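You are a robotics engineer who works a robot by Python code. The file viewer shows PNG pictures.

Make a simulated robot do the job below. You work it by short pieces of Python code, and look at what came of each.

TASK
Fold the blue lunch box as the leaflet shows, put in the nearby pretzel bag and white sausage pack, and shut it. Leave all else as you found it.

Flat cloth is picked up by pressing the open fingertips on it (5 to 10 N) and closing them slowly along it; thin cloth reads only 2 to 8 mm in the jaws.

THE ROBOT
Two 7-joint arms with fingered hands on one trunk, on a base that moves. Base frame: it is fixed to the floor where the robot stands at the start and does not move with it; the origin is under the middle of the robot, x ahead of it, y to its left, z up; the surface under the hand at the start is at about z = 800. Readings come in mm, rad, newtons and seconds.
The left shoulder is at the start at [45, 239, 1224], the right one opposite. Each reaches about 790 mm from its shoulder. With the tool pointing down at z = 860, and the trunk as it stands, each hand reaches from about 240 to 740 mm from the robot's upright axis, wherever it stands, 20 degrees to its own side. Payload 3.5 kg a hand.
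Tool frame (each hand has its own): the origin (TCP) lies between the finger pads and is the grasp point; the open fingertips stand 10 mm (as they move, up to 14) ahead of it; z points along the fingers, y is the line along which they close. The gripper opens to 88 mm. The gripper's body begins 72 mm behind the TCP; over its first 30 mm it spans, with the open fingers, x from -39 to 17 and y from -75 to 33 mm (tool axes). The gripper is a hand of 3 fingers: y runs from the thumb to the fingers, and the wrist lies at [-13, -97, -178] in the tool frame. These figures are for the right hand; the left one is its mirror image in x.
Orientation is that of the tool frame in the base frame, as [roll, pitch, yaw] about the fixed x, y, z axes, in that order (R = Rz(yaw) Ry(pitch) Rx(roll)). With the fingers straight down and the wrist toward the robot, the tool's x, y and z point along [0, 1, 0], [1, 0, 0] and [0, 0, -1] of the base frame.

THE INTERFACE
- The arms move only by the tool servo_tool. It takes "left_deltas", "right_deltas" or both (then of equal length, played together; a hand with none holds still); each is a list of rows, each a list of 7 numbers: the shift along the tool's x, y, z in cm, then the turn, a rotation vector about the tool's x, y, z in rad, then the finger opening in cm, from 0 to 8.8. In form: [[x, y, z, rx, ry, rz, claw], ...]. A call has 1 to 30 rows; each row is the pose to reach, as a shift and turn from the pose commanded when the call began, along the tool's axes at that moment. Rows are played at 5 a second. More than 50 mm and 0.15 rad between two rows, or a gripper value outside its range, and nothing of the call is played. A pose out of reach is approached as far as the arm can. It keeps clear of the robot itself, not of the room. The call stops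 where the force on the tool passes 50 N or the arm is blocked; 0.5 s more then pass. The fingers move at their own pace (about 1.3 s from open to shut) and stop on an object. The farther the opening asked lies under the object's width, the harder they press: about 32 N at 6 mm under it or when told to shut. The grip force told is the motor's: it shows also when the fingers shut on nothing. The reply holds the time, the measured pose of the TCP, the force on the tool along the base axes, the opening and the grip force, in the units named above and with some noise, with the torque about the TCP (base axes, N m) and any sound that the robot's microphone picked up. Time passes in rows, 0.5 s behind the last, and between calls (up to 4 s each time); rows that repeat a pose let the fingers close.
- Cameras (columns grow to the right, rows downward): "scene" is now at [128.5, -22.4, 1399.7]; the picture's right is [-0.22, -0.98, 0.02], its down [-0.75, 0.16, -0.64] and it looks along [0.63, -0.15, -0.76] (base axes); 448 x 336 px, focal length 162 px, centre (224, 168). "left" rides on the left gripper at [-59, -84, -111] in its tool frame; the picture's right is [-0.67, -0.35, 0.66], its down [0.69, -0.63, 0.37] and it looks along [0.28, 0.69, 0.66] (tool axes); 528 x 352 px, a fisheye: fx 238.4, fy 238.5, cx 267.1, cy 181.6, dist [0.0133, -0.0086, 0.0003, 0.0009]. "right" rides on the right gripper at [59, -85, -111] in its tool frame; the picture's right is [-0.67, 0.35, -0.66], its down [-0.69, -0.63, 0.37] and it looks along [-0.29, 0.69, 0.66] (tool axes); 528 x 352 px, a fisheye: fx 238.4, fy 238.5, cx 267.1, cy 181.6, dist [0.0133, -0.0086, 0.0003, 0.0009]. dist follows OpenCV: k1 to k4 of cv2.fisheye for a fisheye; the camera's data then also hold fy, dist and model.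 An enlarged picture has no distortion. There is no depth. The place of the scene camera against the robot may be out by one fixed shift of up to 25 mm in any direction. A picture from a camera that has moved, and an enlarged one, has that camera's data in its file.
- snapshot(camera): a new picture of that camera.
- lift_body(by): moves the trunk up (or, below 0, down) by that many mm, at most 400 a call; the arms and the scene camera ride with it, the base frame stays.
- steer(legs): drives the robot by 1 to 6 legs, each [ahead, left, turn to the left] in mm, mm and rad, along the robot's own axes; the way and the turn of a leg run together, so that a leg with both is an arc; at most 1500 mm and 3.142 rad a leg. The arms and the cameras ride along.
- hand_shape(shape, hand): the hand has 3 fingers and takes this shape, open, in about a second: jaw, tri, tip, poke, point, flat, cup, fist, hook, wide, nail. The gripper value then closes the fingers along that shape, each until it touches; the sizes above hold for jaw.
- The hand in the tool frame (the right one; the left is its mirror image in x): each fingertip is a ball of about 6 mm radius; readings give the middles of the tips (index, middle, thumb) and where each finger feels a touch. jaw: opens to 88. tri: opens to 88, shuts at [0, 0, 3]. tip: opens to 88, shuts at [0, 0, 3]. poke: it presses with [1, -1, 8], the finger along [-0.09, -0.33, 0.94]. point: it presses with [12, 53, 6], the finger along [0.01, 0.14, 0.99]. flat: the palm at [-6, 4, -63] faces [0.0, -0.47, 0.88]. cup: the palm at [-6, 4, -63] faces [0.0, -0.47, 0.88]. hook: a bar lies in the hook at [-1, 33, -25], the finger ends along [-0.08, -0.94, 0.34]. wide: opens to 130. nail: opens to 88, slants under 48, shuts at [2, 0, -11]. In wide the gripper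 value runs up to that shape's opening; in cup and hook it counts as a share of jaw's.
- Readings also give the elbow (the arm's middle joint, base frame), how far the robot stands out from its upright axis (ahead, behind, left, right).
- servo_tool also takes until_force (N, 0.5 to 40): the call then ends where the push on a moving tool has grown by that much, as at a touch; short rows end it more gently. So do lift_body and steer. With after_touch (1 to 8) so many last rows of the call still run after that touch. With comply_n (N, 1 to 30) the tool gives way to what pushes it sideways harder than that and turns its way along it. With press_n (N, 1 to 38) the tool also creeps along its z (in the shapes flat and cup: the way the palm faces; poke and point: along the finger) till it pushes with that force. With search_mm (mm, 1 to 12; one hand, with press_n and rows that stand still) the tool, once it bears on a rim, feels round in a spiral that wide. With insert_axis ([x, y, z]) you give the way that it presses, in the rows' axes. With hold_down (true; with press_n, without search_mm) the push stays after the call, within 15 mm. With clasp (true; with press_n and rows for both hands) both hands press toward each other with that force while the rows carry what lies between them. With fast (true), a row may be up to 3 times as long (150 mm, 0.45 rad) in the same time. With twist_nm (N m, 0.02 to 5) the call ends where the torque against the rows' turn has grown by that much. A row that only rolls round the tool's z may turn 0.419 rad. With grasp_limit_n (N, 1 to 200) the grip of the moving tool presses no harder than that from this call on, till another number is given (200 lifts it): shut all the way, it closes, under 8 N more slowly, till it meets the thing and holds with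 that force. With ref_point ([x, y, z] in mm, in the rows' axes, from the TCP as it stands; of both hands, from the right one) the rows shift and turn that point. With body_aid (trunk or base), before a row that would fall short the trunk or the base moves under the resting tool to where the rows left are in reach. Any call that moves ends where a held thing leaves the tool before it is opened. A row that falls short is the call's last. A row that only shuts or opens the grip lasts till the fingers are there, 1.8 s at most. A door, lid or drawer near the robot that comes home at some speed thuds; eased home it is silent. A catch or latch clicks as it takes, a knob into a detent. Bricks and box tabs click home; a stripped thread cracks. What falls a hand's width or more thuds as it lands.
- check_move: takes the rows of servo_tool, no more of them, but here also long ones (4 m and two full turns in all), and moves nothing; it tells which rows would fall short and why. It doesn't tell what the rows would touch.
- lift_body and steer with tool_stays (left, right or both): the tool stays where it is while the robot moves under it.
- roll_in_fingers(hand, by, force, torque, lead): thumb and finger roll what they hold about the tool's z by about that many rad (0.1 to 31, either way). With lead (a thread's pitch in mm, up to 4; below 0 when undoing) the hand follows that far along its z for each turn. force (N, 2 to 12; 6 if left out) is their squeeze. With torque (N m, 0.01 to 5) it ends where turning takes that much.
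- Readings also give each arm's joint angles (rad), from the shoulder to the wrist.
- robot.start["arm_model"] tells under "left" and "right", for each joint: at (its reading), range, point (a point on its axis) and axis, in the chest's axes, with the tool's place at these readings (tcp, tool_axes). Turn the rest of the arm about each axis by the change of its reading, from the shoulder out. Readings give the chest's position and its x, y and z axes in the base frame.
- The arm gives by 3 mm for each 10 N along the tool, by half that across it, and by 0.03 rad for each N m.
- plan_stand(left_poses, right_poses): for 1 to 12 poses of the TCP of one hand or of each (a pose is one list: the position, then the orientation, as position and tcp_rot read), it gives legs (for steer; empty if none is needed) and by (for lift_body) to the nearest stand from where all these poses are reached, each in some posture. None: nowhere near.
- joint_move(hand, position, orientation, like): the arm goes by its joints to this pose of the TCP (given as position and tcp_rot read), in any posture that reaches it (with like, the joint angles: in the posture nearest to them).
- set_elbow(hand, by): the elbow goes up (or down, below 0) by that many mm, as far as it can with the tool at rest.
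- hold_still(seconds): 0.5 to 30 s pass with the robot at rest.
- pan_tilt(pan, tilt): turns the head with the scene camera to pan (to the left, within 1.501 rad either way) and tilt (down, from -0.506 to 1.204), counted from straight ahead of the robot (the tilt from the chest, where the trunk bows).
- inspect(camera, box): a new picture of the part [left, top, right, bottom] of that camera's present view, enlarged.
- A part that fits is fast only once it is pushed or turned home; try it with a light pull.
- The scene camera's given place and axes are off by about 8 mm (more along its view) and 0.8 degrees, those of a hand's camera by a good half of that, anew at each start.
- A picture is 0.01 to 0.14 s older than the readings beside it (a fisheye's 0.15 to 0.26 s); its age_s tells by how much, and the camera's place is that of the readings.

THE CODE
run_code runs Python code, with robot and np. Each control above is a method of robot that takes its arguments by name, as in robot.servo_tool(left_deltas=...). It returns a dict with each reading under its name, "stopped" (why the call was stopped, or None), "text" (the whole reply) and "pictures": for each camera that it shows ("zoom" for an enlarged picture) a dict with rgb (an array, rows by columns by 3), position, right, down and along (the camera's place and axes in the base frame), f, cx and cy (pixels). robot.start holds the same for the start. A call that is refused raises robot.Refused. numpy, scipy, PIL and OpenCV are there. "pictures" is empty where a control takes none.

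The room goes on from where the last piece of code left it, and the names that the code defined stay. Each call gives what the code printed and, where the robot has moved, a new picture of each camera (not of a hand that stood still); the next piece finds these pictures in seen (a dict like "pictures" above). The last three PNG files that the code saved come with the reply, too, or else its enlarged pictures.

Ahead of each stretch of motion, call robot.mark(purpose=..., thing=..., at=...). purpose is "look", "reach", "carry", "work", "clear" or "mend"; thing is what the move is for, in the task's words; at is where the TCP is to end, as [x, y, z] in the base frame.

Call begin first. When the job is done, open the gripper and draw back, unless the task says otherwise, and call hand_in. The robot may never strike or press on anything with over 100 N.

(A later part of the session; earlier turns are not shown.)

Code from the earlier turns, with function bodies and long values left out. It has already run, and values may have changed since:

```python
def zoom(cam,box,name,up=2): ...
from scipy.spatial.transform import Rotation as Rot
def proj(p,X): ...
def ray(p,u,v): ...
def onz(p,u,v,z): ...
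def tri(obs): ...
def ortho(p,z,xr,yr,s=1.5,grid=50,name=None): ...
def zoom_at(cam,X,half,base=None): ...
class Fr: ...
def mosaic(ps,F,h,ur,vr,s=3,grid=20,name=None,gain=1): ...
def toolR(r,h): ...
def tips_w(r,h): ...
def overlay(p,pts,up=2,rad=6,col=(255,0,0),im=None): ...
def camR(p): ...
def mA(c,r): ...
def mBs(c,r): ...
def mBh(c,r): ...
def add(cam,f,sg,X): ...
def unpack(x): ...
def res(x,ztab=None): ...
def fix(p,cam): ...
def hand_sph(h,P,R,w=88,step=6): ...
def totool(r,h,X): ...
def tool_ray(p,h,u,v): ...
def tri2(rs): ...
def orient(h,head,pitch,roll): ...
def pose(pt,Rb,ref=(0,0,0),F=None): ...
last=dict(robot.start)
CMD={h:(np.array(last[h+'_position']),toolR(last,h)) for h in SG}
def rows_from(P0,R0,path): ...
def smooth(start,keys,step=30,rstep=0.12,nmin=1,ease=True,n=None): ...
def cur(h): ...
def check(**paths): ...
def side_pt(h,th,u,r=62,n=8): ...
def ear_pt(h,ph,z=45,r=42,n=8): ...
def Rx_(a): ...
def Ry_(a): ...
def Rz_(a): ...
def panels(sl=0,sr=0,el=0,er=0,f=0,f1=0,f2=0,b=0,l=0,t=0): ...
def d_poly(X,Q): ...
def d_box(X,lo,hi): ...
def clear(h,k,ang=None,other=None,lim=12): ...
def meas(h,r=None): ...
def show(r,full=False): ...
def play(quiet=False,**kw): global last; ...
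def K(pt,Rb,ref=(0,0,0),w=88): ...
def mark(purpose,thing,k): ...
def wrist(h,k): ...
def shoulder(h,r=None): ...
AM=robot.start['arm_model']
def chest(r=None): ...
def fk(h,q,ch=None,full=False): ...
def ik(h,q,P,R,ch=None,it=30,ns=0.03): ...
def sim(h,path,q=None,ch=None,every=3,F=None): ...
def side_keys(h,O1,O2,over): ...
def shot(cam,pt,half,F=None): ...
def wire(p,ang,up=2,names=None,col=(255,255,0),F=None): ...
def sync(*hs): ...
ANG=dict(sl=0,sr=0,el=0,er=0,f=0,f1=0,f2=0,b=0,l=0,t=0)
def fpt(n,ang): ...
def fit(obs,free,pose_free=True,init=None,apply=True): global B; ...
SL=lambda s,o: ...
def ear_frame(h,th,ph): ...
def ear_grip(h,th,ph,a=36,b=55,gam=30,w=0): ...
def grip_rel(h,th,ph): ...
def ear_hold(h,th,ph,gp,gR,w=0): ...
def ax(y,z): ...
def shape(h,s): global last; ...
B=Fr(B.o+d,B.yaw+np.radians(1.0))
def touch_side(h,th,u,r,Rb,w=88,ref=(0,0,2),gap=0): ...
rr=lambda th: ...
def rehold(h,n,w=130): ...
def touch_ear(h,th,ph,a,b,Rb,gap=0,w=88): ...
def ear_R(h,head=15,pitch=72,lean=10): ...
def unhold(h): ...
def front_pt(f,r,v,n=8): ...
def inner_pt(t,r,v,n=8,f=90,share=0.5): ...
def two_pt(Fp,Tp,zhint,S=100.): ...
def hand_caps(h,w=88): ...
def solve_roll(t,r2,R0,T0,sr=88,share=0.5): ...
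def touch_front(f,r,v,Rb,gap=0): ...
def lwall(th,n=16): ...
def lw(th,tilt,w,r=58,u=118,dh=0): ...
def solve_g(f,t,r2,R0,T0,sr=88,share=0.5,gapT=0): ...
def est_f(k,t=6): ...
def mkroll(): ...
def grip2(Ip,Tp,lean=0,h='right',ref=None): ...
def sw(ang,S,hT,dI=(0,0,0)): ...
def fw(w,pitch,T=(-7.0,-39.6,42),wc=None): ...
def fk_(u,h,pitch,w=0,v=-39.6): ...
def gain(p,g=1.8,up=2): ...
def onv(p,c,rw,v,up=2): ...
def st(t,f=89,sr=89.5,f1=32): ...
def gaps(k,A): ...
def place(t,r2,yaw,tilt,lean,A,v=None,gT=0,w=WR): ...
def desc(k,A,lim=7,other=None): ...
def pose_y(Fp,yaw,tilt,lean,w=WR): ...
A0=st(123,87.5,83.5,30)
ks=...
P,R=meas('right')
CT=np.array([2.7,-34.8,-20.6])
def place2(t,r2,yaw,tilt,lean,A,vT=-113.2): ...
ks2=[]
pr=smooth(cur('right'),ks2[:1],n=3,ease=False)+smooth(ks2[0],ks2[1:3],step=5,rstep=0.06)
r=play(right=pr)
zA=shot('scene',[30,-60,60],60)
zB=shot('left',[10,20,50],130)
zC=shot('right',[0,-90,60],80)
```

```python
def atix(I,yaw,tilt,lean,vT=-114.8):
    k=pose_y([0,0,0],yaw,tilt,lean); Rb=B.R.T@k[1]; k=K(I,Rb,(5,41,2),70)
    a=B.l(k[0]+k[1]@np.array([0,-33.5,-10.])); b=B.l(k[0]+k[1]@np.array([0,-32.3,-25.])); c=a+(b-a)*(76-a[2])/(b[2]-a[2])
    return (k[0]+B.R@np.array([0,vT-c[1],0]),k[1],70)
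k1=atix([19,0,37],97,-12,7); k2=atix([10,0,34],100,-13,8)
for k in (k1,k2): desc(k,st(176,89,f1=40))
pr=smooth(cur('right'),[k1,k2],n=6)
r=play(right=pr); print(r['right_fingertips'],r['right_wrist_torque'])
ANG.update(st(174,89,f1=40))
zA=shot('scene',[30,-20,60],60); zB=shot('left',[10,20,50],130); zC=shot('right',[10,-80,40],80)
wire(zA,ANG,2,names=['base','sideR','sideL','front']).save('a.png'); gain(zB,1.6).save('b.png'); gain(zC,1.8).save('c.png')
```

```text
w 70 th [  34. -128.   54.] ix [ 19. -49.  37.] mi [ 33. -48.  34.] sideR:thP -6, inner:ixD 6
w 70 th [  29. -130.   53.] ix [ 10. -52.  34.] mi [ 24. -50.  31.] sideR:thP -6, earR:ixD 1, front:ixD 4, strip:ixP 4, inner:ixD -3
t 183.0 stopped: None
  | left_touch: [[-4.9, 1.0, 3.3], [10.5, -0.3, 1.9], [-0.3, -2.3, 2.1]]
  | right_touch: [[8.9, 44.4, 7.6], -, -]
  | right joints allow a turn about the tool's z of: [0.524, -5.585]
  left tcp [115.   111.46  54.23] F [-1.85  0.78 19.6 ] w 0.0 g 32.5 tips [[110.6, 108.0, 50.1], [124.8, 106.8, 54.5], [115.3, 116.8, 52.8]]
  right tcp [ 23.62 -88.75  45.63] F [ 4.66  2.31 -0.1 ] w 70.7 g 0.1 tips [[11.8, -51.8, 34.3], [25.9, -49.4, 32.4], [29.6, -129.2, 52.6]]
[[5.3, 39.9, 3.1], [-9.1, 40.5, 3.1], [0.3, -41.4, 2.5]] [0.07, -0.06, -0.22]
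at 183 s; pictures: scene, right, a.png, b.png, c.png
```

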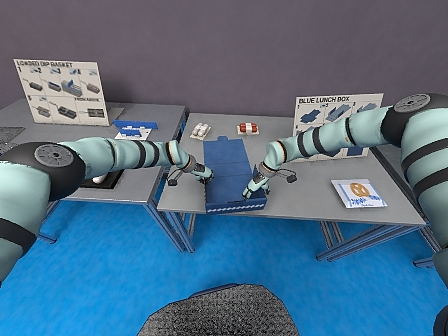

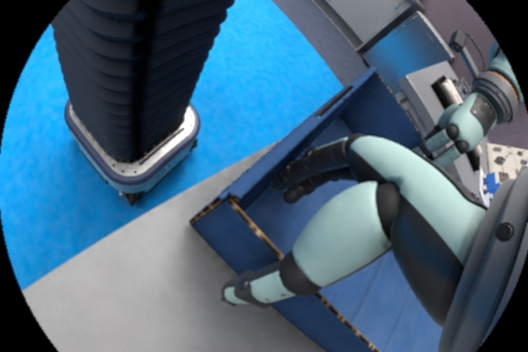

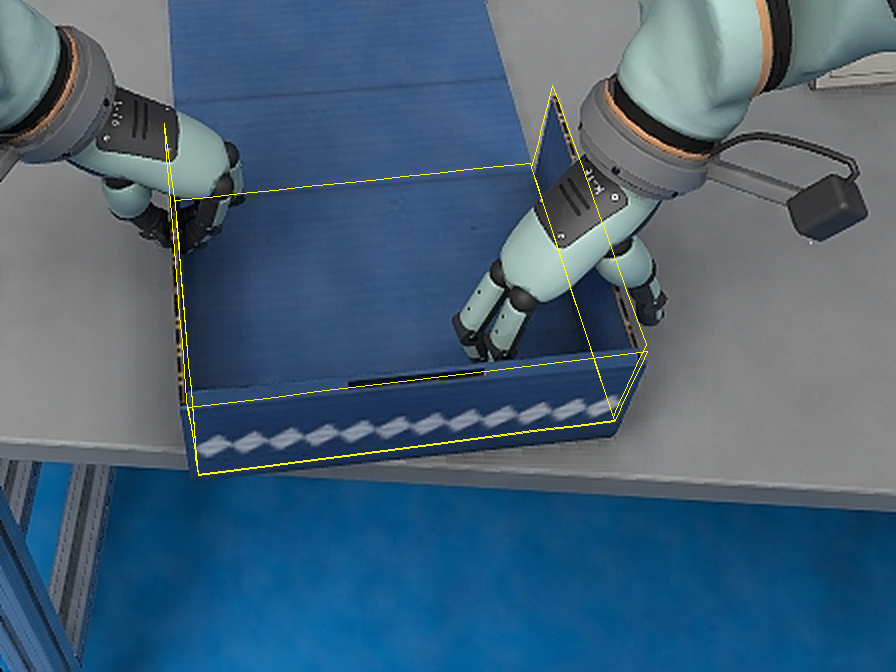

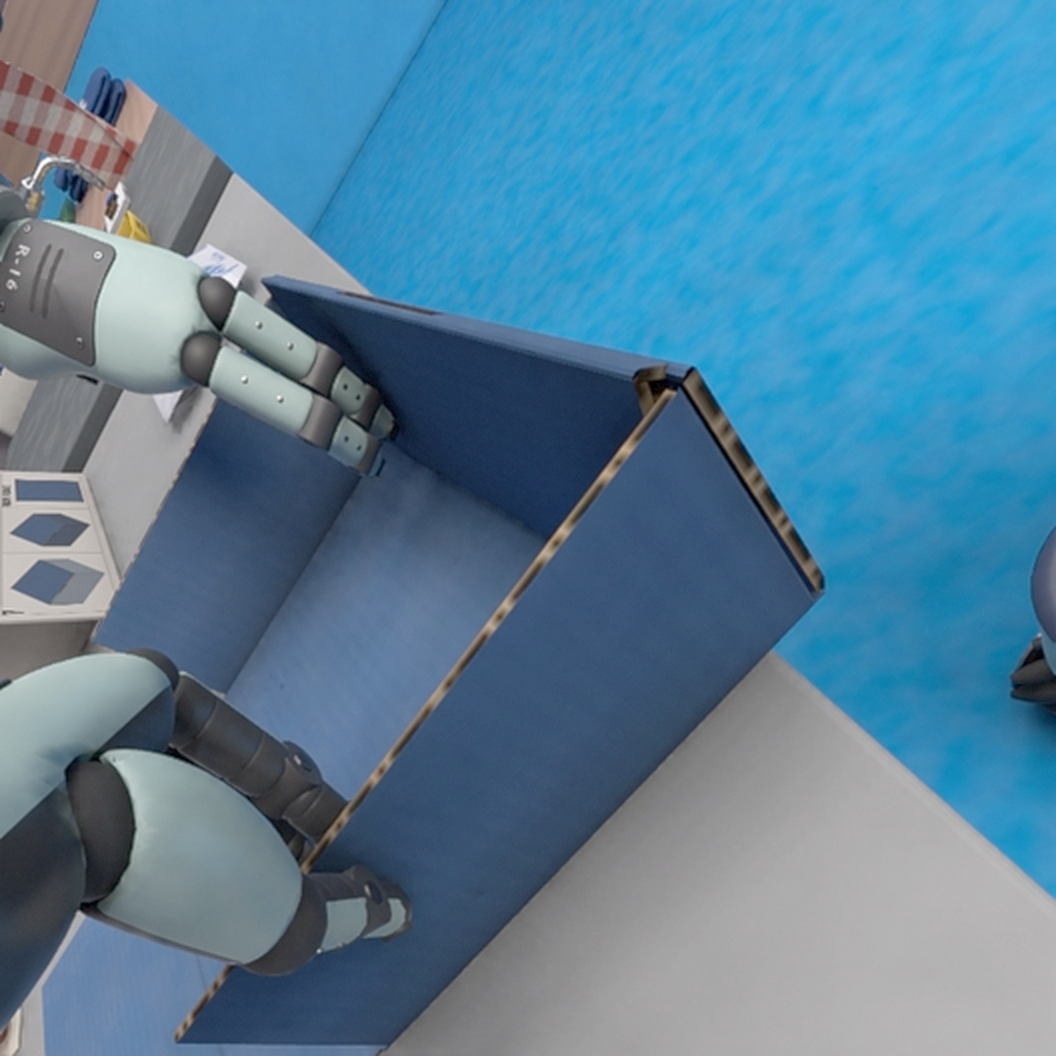

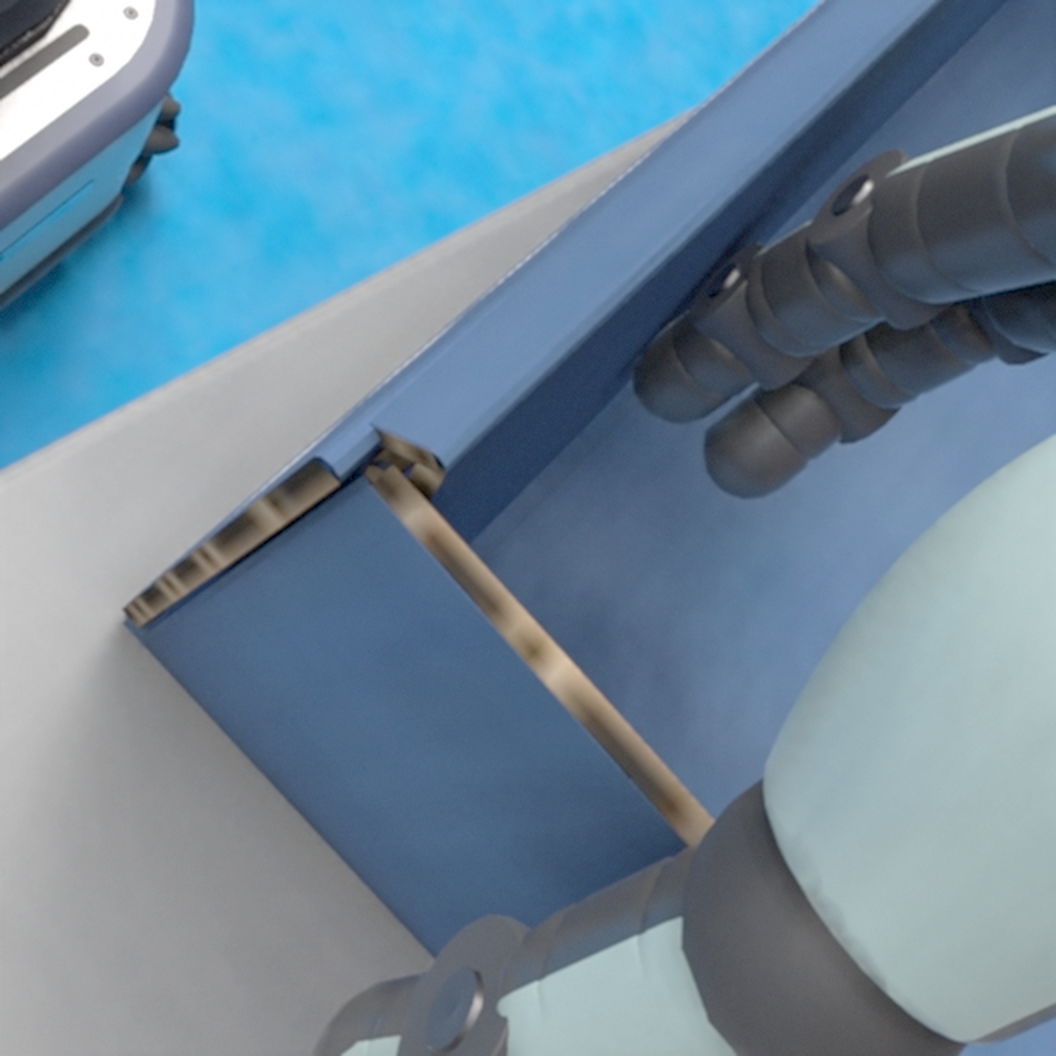

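```python
o=[(zA,191,476,2,(-1,113,-0.8)),(zA,615,434,2,(-1,-113,-0.8)),(zA,555,97,2,('sideR',2)),
(zB,672,395,2,('sideL',3)),(zB,180,1038,2,('sideL',2)),(zB,93,642,2,('sideR',2)),(zB,822,592,2,(-1,113,-0.8)),(zB,688,378,2,('front',2)),(zC,376,472,2,('sideR',3)),(zC,326,472,2,('front',1)),(zC,128,620,2,(-1,-113,-0.8))]
F,a=fit(o,['sl','sr','f'])
show(last)
for n,c,rw in [('f1 hinge',378,432),('f2 hinge out',445,465)]: print(n,onv(zC,c,rw,-108).round(1))
for n,c,rw in [('f1 hinge',660,378),('f2 hinge out',640,372)]: print(n,onv(zB,c,rw,108).round(1))
for p,c,rw in [(zB,545,538),(zB,440,473),(zB,395,445),(zC,472,541),(zC,560,460)]: print('inner foot',B.l(onz(p,c/2,rw/2,B.o[2]+3)).round(1))
z1=shot('left',[10,50,5],45); z2=shot('left',[5,100,72],25); gain(z1,2).save('a.png'); gain(z2,1.8).save('b.png')
```

```text
res [1.5 1.4 0.9 0.3 2.2 1.2 1.8 0.3 1.  0.8 1.4]
origin in B0 [-31.56 -51.31   0.  ] yaw 10.17 {'sl': np.float64(90.5), 'sr': np.float64(92.2), 'f': np.float64(89.8)}
t 183.0 stopped: None
  | left_touch: [[-4.9, 1.0, 3.3], [10.5, -0.3, 1.9], [-0.3, -2.3, 2.1]]
  | right_touch: [[8.9, 44.4, 7.6], -, -]
  | right joints allow a turn about the tool's z of: [0.524, -5.585]
  left tcp [115.71 112.79  54.23] F [-1.88  0.72 19.6 ] w 0.0 g 32.5 tips [[111.4, 109.2, 50.1], [125.6, 108.5, 54.5], [115.9, 118.1, 52.8]]
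  right tcp [ 30.75 -90.22  45.63] F [ 4.59  2.45 -0.1 ] w 70.7 g 0.1 tips [[17.8, -53.7, 34.3], [31.8, -50.8, 32.4], [38.0, -130.5, 52.6]]
f1 hinge [  -0.7 -108.    77.8]
f2 hinge out [   3.9 -108.    82.5]
f1 hinge [  1.  108.   78.4]
f2 hinge out [  2.9 108.   82.6]
inner foot [20.3 26.2  3. ]
inner foot [ 20.  -49.6   3. ]
inner foot [ 19.7 -94.7   3. ]
inner foot [ 20.  -74.1   3. ]
inner foot [ 20.6 -56.3   3. ]
at 183 s; pictures: a.png, b.png
```

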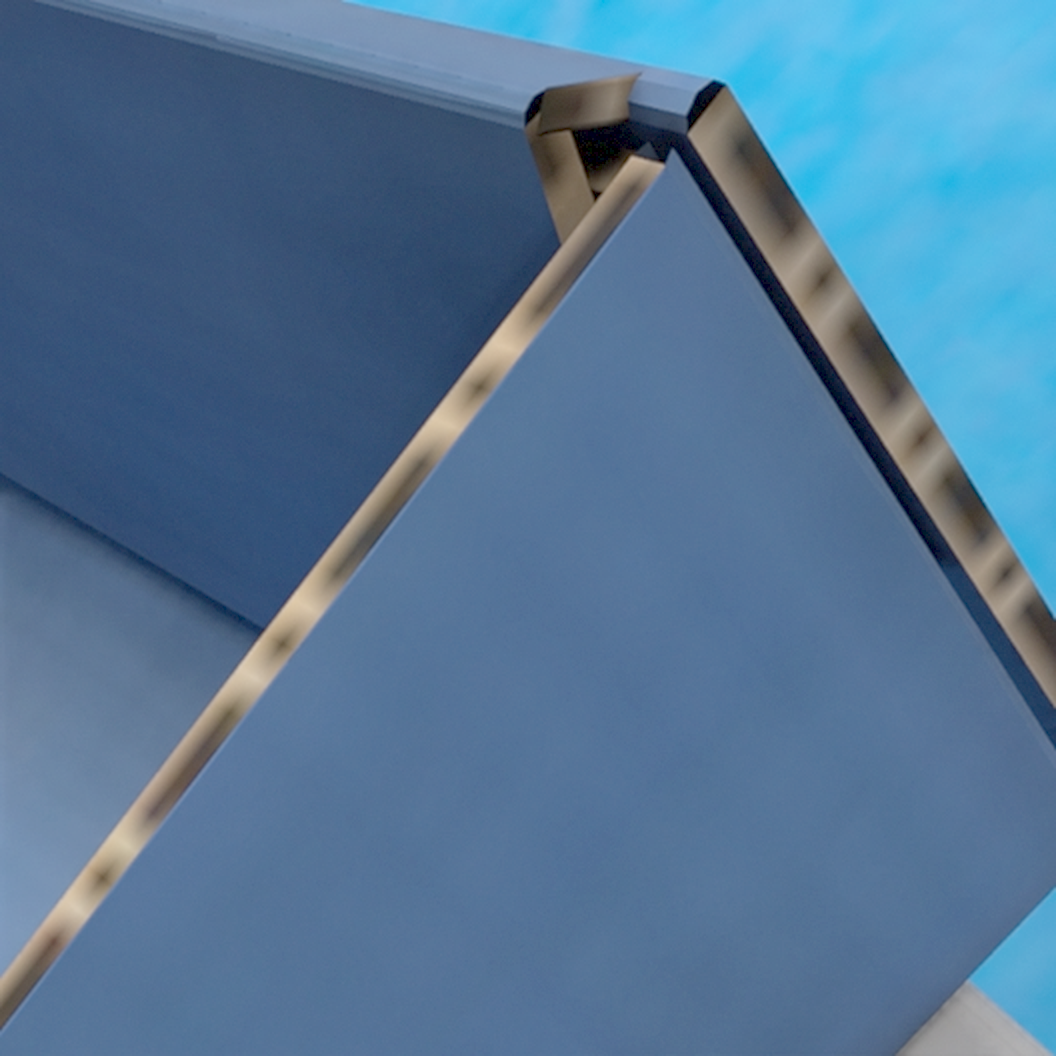

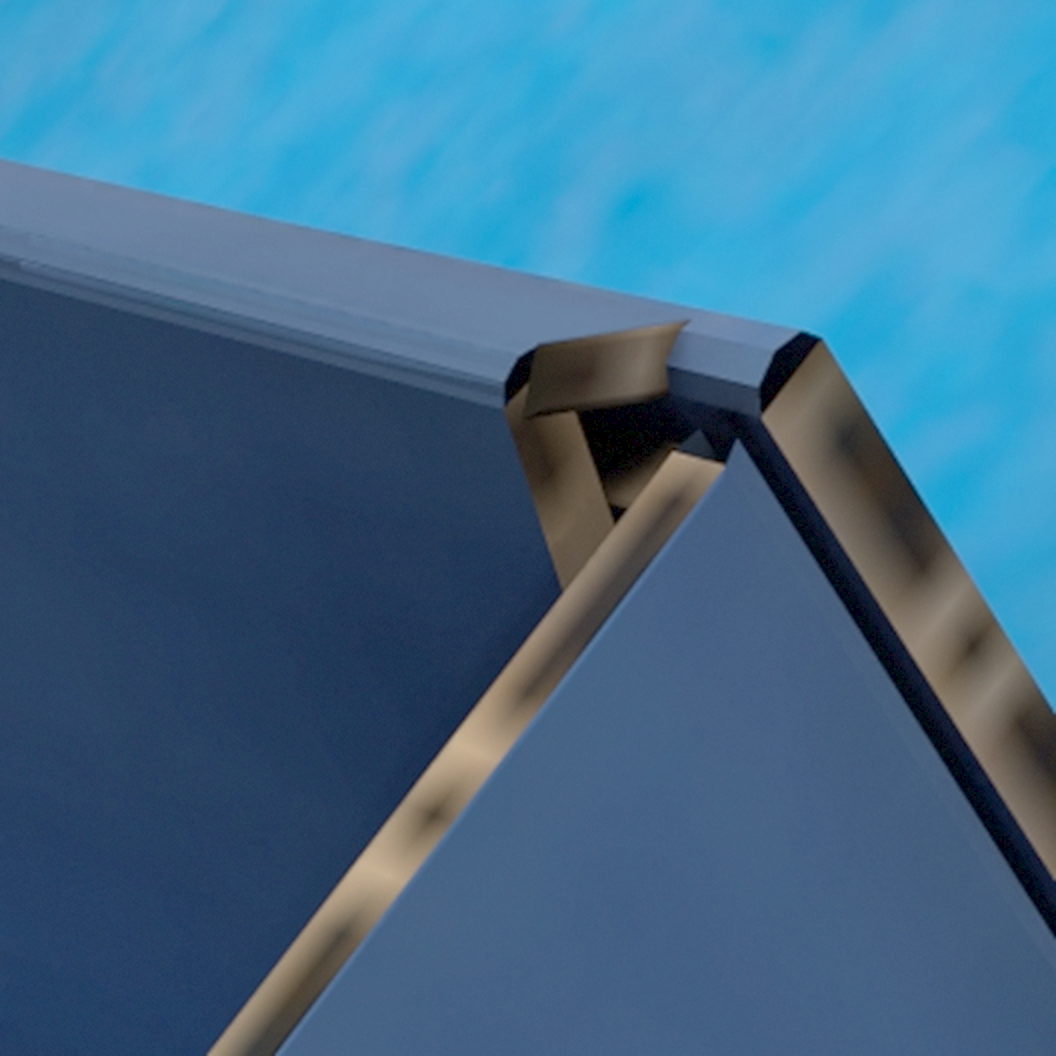

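```python
ANG.update(f1=47,f2=124,sr=92,sl=90.3)
def two(I,T,lean,w=70):
    """index tip at I, thumb tip at T (its v follows from the span)"""
    I=np.array(I,float); T=np.array(T,float); a=np.array([5,w/2+6,2.]); b=np.array([0,-w/2-6,1.]); S=np.linalg.norm(a-b)
    T[1]=I[1]-np.sqrt(S*S-(I[0]-T[0])**2-(I[2]-T[2])**2); y=(I-T)/S
    R1=ax(y,np.array([0,0,-1.])+y*y[2])@Rot.from_rotvec([0,np.radians(lean),0]).as_matrix()
    d=(a-b)/S; Rt=ax(d,np.array([0,0,1.])-d*d[2]); Rb=R1@Rt.T
    return K(I,Rb,a,w)
kc=cur('right'); desc(kc,ANG); print((B.R.T@kc[1]).round(2))
I0=B.l(kc[0]+kc[1]@np.array([5,41,2.]))
ks=[two([16.3,-53.5,32],[29,0,76],9),two([16.8,-52,29.5],[18,0,94],11),two([17.2,-49,28],[5,0,94],13)]
for k in ks: desc(k,ANG,lim=9,other=(*meas('left'),0)); print('  z',(B.R.T@k[1])[:,2].round(2),'wrist',B.l(wrist('right',k)).round())
pr=smooth(kc,ks,step=9,rstep=0.09)
for k in pr: desc(k,ANG,lim=6)
check(right=pr); q=sim('right',pr,every=4); print(last['right_joint angles'],[j['range'] for j in AM['right']['joints']] if 'joints' in AM['right'] else AM['right'].keys())
```

```text
w 70 th [  37. -131.   53.] ix [ 16. -54.  34.] mi [ 30. -52.  31.] sideR:thP -2, earR:ixD 7, inner:ixD -3
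[[-0.98 -0.2  -0.09]
 [-0.17  0.95 -0.25]
 [ 0.14 -0.22 -0.96]]
w 70 th [  29. -122.   76.] ix [ 16. -54.  32.] mi [ 30. -53.  30.] sideR:thP 0, earR:ixD 7, strip:ixP 6, inner:ixD -3
  z [-0.06 -0.54 -0.84] wrist [ 58. -72. 255.]
w 70 th [  18. -103.   94.] ix [ 17. -52.  30.] mi [ 30. -55.  28.] earR:ixD 8, inner:ixD -2
  z [-0.17 -0.77 -0.62] wrist [ 59.  -2. 247.]
w 70 th [  5. -96.  94.] ix [ 17. -49.  28.] mi [ 29. -56.  26.] earR:ixD 8, strip:thD 5, inner:ixD -2
  z [-0.41 -0.69 -0.59] wrist [ 78.  -9. 243.]
w 70 th [  36. -130.   56.] ix [ 16. -54.  34.] mi [ 30. -52.  31.] sideR:thP -2, inner:ixD -3
w 70 th [  34. -128.   63.] ix [ 16. -54.  33.] mi [ 30. -52.  31.] sideR:thP -2, inner:ixD -2
w 70 th [  32. -126.   68.] ix [ 16. -53.  33.] mi [ 30. -53.  30.] sideR:thP -2, inner:ixD -2
w 70 th [  30. -123.   74.] ix [ 16. -53.  32.] mi [ 30. -53.  30.] sideR:thP -1, inner:ixD -2
w 70 th [  27. -120.   79.] ix [ 17. -53.  32.] mi [ 30. -54.  30.] sideR:thD 1, inner:ixD -2
w 70 th [  25. -116.   84.] ix [ 17. -53.  32.] mi [ 31. -54.  30.] sideR:thD 2, inner:ixD -2
w 70 th [  22. -111.   88.] ix [ 17. -52.  31.] mi [ 31. -54.  29.] sideR:thD 4, inner:ixD -2
w 70 th [  20. -106.   92.] ix [ 17. -52.  31.] mi [ 31. -54.  29.] inner:ixD -2
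w 70 th [  17. -102.   94.] ix [ 17. -52.  29.] mi [ 30. -55.  28.] inner:ixD -2
w 70 th [  14. -101.   94.] ix [ 17. -50.  29.] mi [ 30. -55.  28.] inner:ixD -2
w 70 th [ 10. -99.  94.] ix [ 17. -49.  29.] mi [ 30. -55.  27.] inner:ixD -2
w 70 th [  7. -97.  94.] ix [ 17. -49.  28.] mi [ 30. -56.  27.] strip:thD 6, inner:ixD -2
w 70 th [  5. -96.  94.] ix [ 17. -49.  28.] mi [ 29. -56.  26.] strip:thD 5, inner:ixD -2
every row is in reach
right fingertips at the last pose, as now bent (base frame): [[421.0, -186.0, 831.0], [433.0, -193.0, 829.0], [403.0, -233.0, 896.0]]
0 [ 1.55  0.92 -2.12  1.52 -0.96  0.79  1.65] elbow [ -74. -263.  447.] err 0.0 0.00
4 [ 1.74  0.74 -2.3   1.6  -1.28  0.77  2.26] elbow [ -55. -201.  481.] err 0.0 0.00
8 [ 1.75  0.56 -2.29  1.5  -1.45  1.05  2.56] elbow [ -47. -148.  471.] err 0.0 0.00
12 [ 1.66  0.6  -2.17  1.41 -1.49  1.21  2.68] elbow [ -47. -166.  449.] err 0.0 0.00
[1.532, 0.944, -2.103, 1.513, -0.908, 0.789, 1.569] dict_keys(['at', 'range', 'point', 'axis', 'slides', 'tcp', 'tool_axes'])
at 183 s; pictures: scene
```

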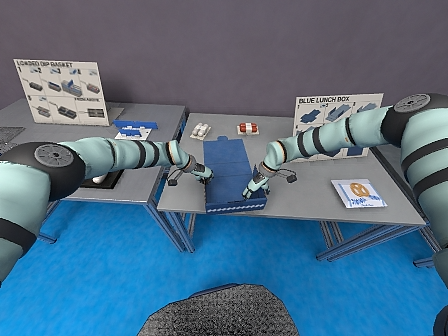

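```python
mark('work','blue lunch box: press the top of the inner wall down',pr[-1]); r=play(right=pr); print(r['right_fingertips'],r['right_wrist_torque'])
zA=shot('scene',[30,-20,60],60); zB=shot('left',[10,-40,60],80); zC=shot('right',[5,-90,75],55)
wire(zA,ANG,2,names=['base','sideR','sideL','front']).save('a.png'); wire(zB,ANG,2,names=['front','strip','inner']).save('b.png'); wire(zC,ANG,2,names=['front','strip','sideR']).save('c.png')
```

```text
t 185.9 stopped: None
  | left_touch: [[-5.0, 0.5, 2.5], [9.9, -0.2, 2.2], [-0.5, -1.7, 2.5]]
  | right_touch: [[7.2, 45.2, 8.1], -, -]
  | right joints allow a turn about the tool's z of: [0.175, -1.047]
  left tcp [113.75 112.3   53.63] F [-2.66  0.55 18.4 ] w 0.0 g 31.8 tips [[109.3, 109.7, 49.5], [123.7, 108.0, 53.9], [113.9, 117.6, 52.2]]
  right tcp [ 15.39 -71.61  61.83] F [ 2.54 -1.36  0.8 ] w 71.7 g 0.1 tips [[19.0, -46.9, 26.1], [30.8, -55.4, 26.7], [5.3, -96.2, 93.7]]
[[5.2, 43.2, 2.4], [-9.1, 40.5, 3.1], [0.3, -41.4, 2.5]] [-0.02, -0.12, -0.1]
at 186 s; pictures: scene, right, a.png, b.png, c.png
```

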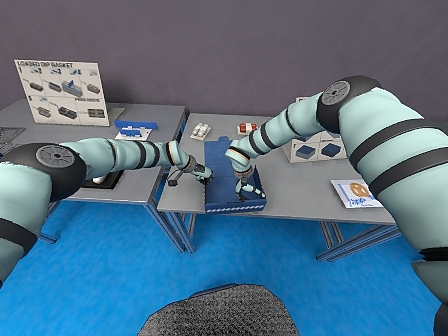

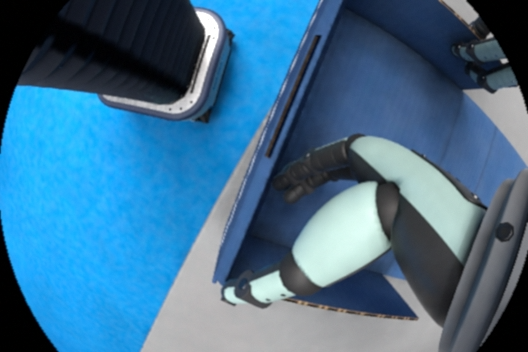

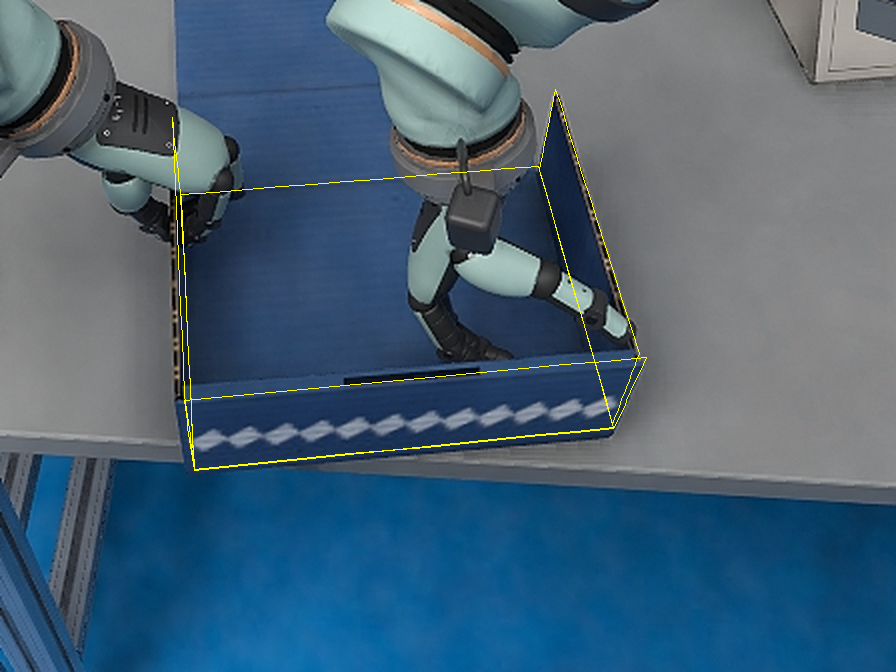

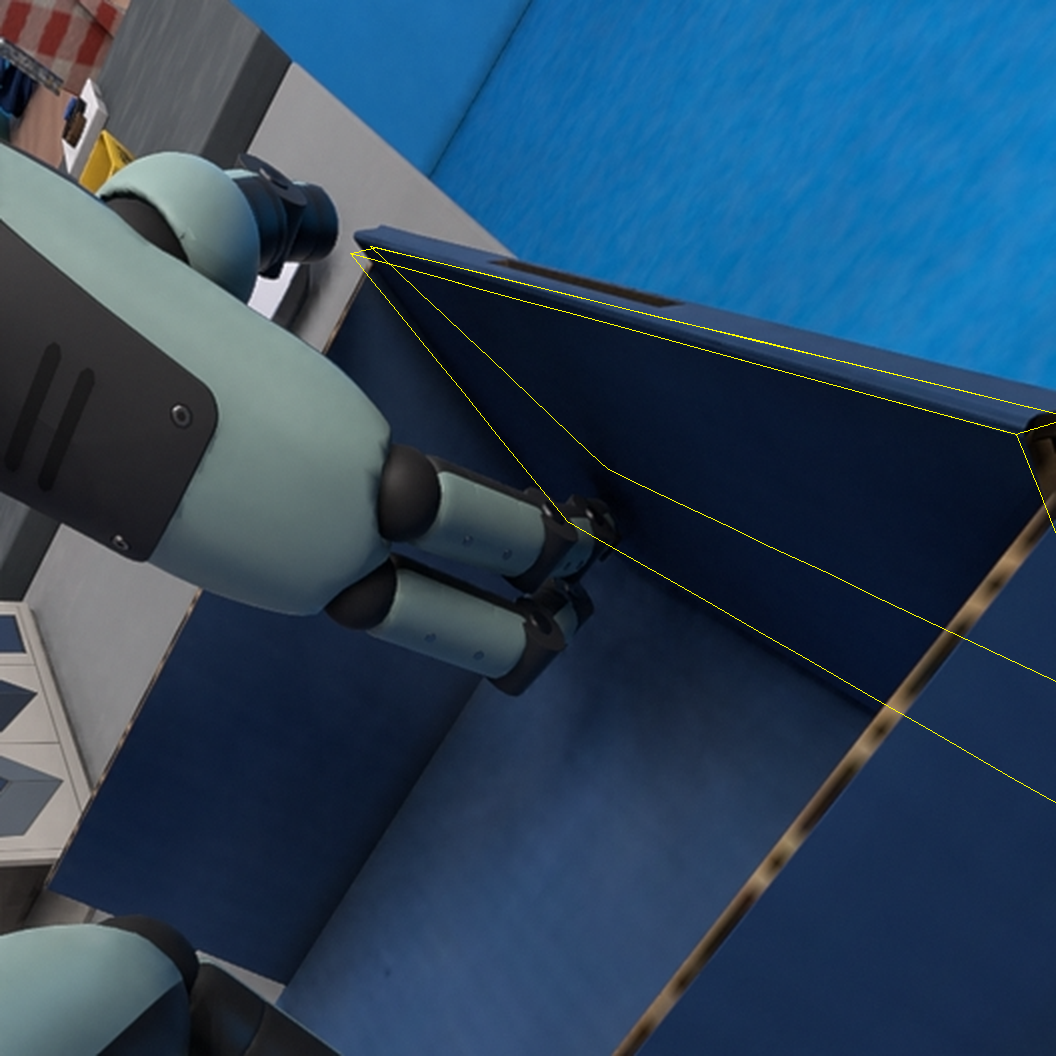

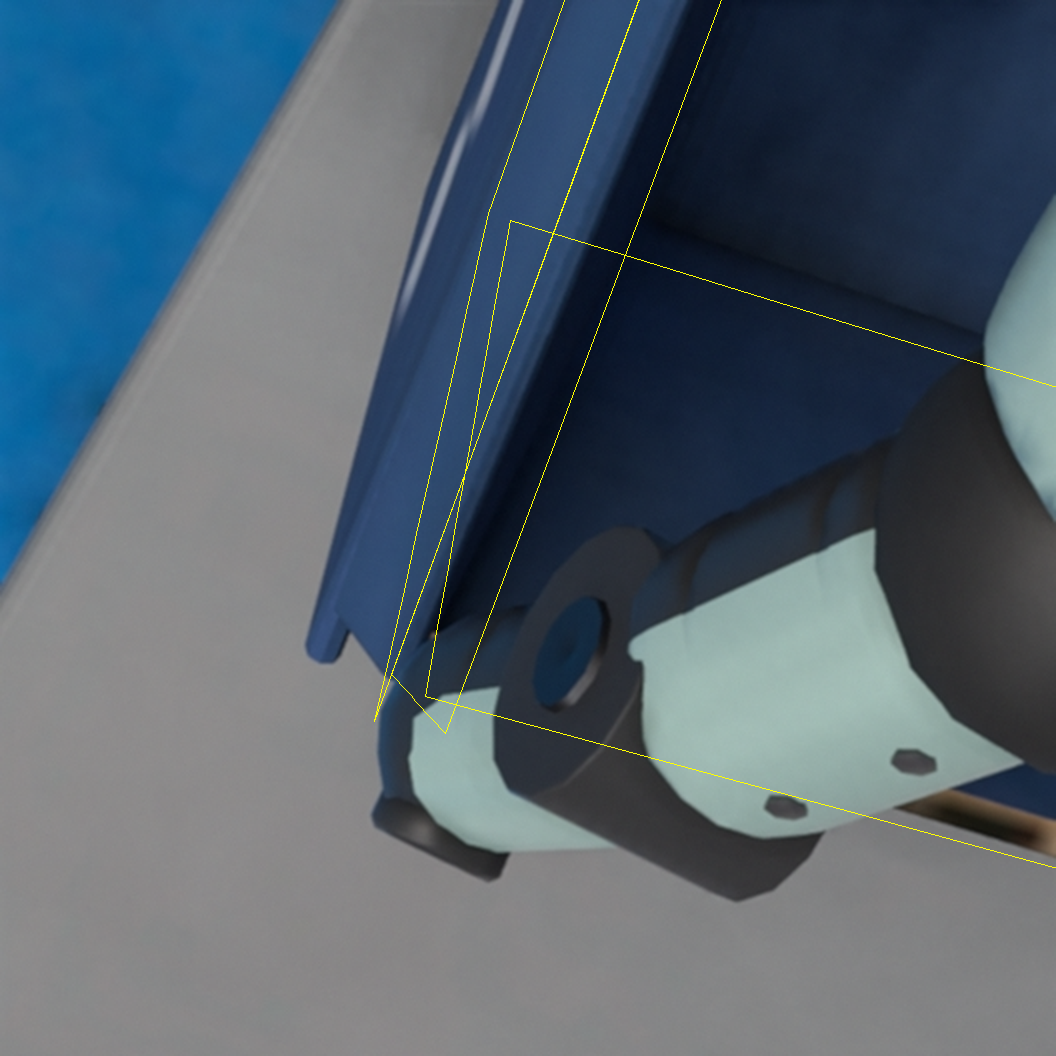

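```python
o=[(zC,325,652,2,(-0.7,-113,79)),(zA,186,470,2,(-1,113,-0.8)),(zA,612,437,2,(-1,-113,-0.8)),(zA,556,93,2,('sideR',2)),(zA,180,400,2,('sideL',3)),(zB,50,888,2,('sideR',2)),(zB,357,235,2,(4.8,-108,83)),(zB,1033,424,2,(4.8,108,83)),(zB,286,984,2,(174,-112,0))]
F,a=fit(o,['sl','sr'])
show(last)
zD=shot('right',[5,0,75],60); 
wire(zD,ANG,2,names=['front','strip','inner']).save('a.png'); wire(zC,ANG,2,names=['front','strip','sideR']).save('c.png')
print('cam',B.l(zC['position']))
# ridge (dark edge of the second crease) in the right camera, taken at h=83
for c,rw in [(680,20),(560,310),(450,590)]: print('ridge inner edge',B.l(onz(zC,c/2,rw/2,B.o[2]+82.5)).round(1))
for c,rw in [(420,400),(345,590)]: print('outer crease',B.l(onz(zC,c/2,rw/2,B.o[2]+79.5)).round(1))
```

```text
res [2.2 1.8 0.9 1.3 1.2 1.4 0.2 1.1 0.5]
origin in B0 [-34.69 -48.04   0.  ] yaw 9.16 {'sl': np.float64(91.4), 'sr': np.float64(91.9)}
t 185.9 stopped: None
  | left_touch: [[-5.0, 0.5, 2.5], [9.9, -0.2, 2.2], [-0.5, -1.7, 2.5]]
  | right_touch: [[7.2, 45.2, 8.1], -, -]
  | right joints allow a turn about the tool's z of: [0.175, -1.047]
  left tcp [114.32 110.56  53.63] F [-2.67  0.5  18.4 ] w 0.0 g 31.8 tips [[109.9, 107.9, 49.5], [124.3, 106.4, 53.9], [114.4, 115.9, 52.2]]
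  right tcp [ 19.21 -75.06  61.83] F [ 2.57 -1.32  0.8 ] w 71.7 g 0.1 tips [[22.4, -50.3, 26.1], [34.3, -58.6, 26.7], [9.5, -99.8, 93.7]]
cam [ -9.15 -19.43 190.79]
ridge inner edge [  5.1 -58.   82.5]
ridge inner edge [  4.7 -78.8  82.5]
ridge inner edge [   4.7 -100.3   82.5]
outer crease [ -1.3 -89.7  79.5]
outer crease [  -1.5 -104.8   79.5]
at 186 s; pictures: a.png, c.png
```

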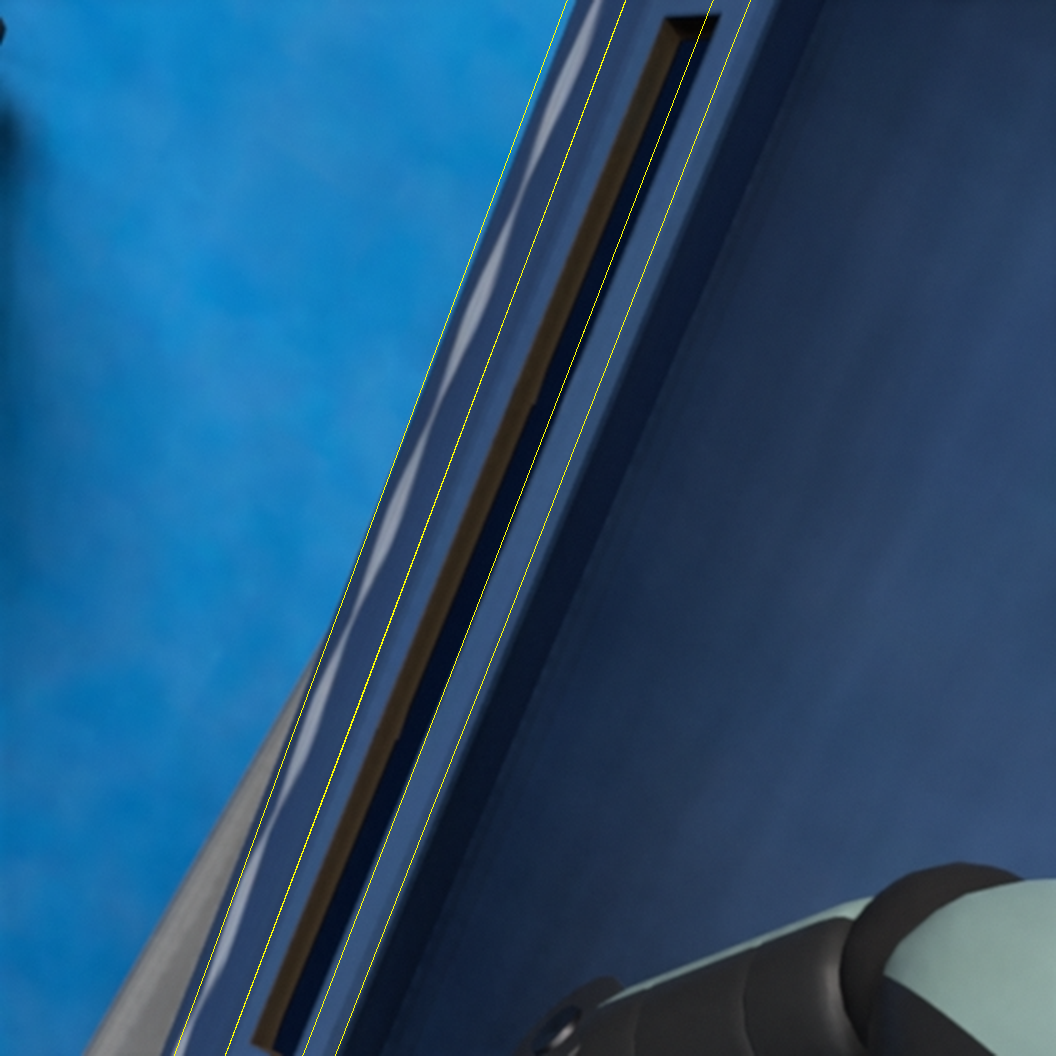

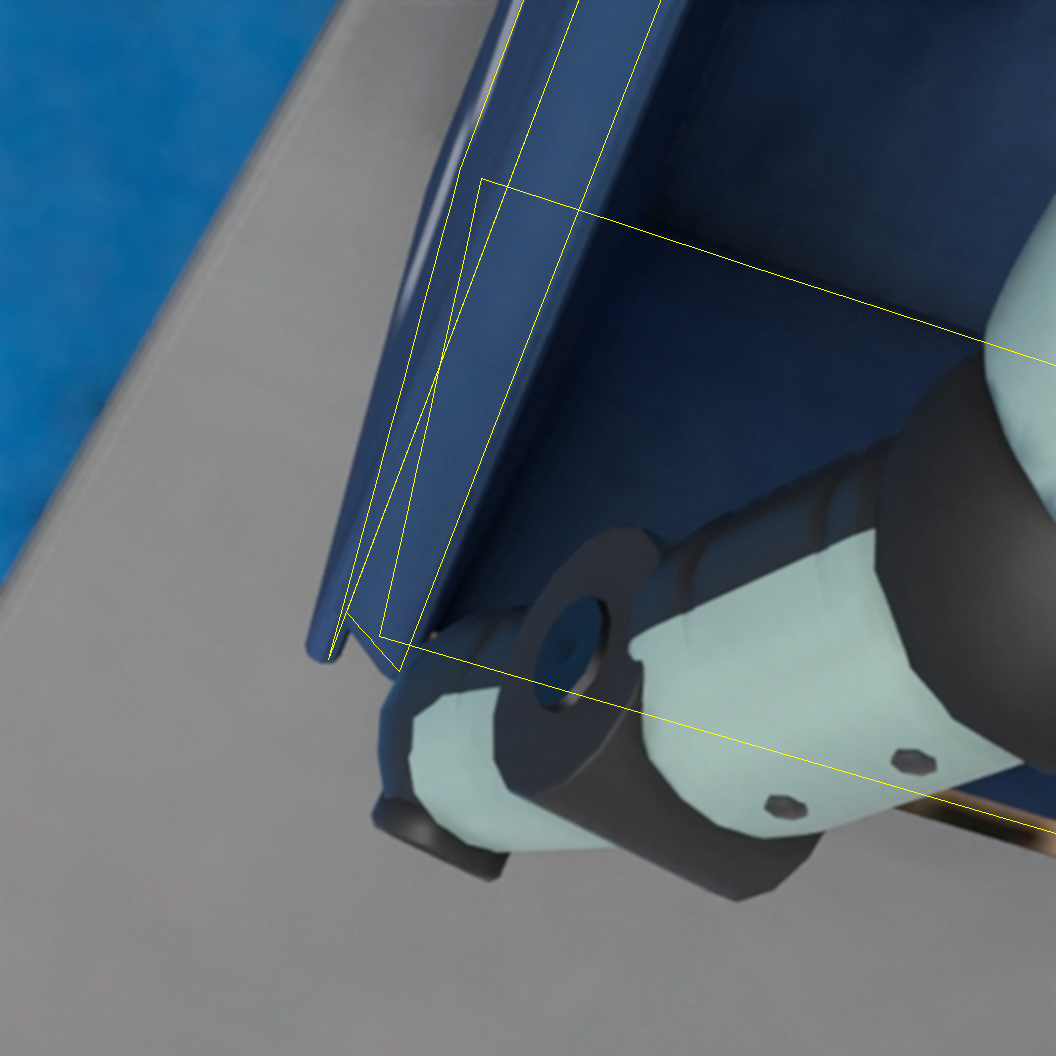

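```python
kc=cur('right'); I0=B.l(kc[0]+kc[1]@np.array([5,41,2.])); print(I0)
k1=two([20,-50,26],[3.8,0,92.5],11); k2=(k1[0]+B.R@np.array([0.6,0.5,-11]),k1[1],70)
desc(k1,ANG,lim=9); desc(k2,ANG,lim=9); print((B.R.T@k1[1])[:,2].round(2))
pr=smooth(kc,[k1],n=2,ease=False)+smooth(k1,[k2],n=5,ease=False)
c=check(right=pr)
if 'every row' in c['text']:
    r=play(right=pr,until_force=10); print(r['right_fingertips'],r['right_wrist_torque'])
    zB=shot('left',[10,-20,60],80); zC=shot('right',[5,-70,70],65); z2=shot('left',[5,100,72],25)
    gain(z2).save('a.png'); wire(zB,ANG,2,names=['front','strip','inner']).save('b.png'); wire(zC,ANG,2,names=['front','strip','sideR']).save('c.png')
```

```text
[ 20.63 -52.42  28.  ]
w 70 th [  4. -95.  93.] ix [ 20. -50.  26.] mi [ 32. -58.  25.] front:thD 9, strip:thD 4, inner:ixD 0
w 70 th [  4. -95.  82.] ix [ 21. -49.  15.] mi [ 32. -57.  14.] table:miD 9, base:miD 6, sideR:thD 8, earR:thD -0, front:thD -1, strip:thD -6, inner:thD -6
[-0.44 -0.68 -0.59]
every row is in reach
right fingertips at the last pose, as now bent (base frame): [[422.0, -182.0, 816.0], [432.0, -191.0, 816.0], [399.0, -227.0, 883.0]]
t 187.8 stopped: None
  | left_touch: [[-5.1, 0.7, 2.8], [9.5, 1.4, 1.7], [-0.1, -3.0, 1.9]]
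  | right_touch: [[9.4, 43.8, 7.8], -, [1.1, -41.4, 4.9]]
  | right joints allow a turn about the tool's z of: [0.175, -1.047]
  left tcp [114.31 110.66  53.63] F [-1.94  1.09 17.4 ] w 0.0 g 32.0 tips [[109.9, 108.0, 49.5], [124.2, 106.0, 52.8], [114.4, 116.0, 52.2]]
  right tcp [ 17.72 -70.    52.23] F [ 3.08 -2.26  4.9 ] w 67.5 g 0.1 tips [[23.0, -47.1, 17.4], [34.8, -55.4, 17.2], [6.4, -94.4, 86.4]]
[[5.2, 41.6, 2.6], [-9.1, 40.5, 3.1], [-0.8, -43.5, 1.5]] [-0.04, -0.01, -0.01]
at 188 s; pictures: scene, right, a.png, b.png, c.png
```

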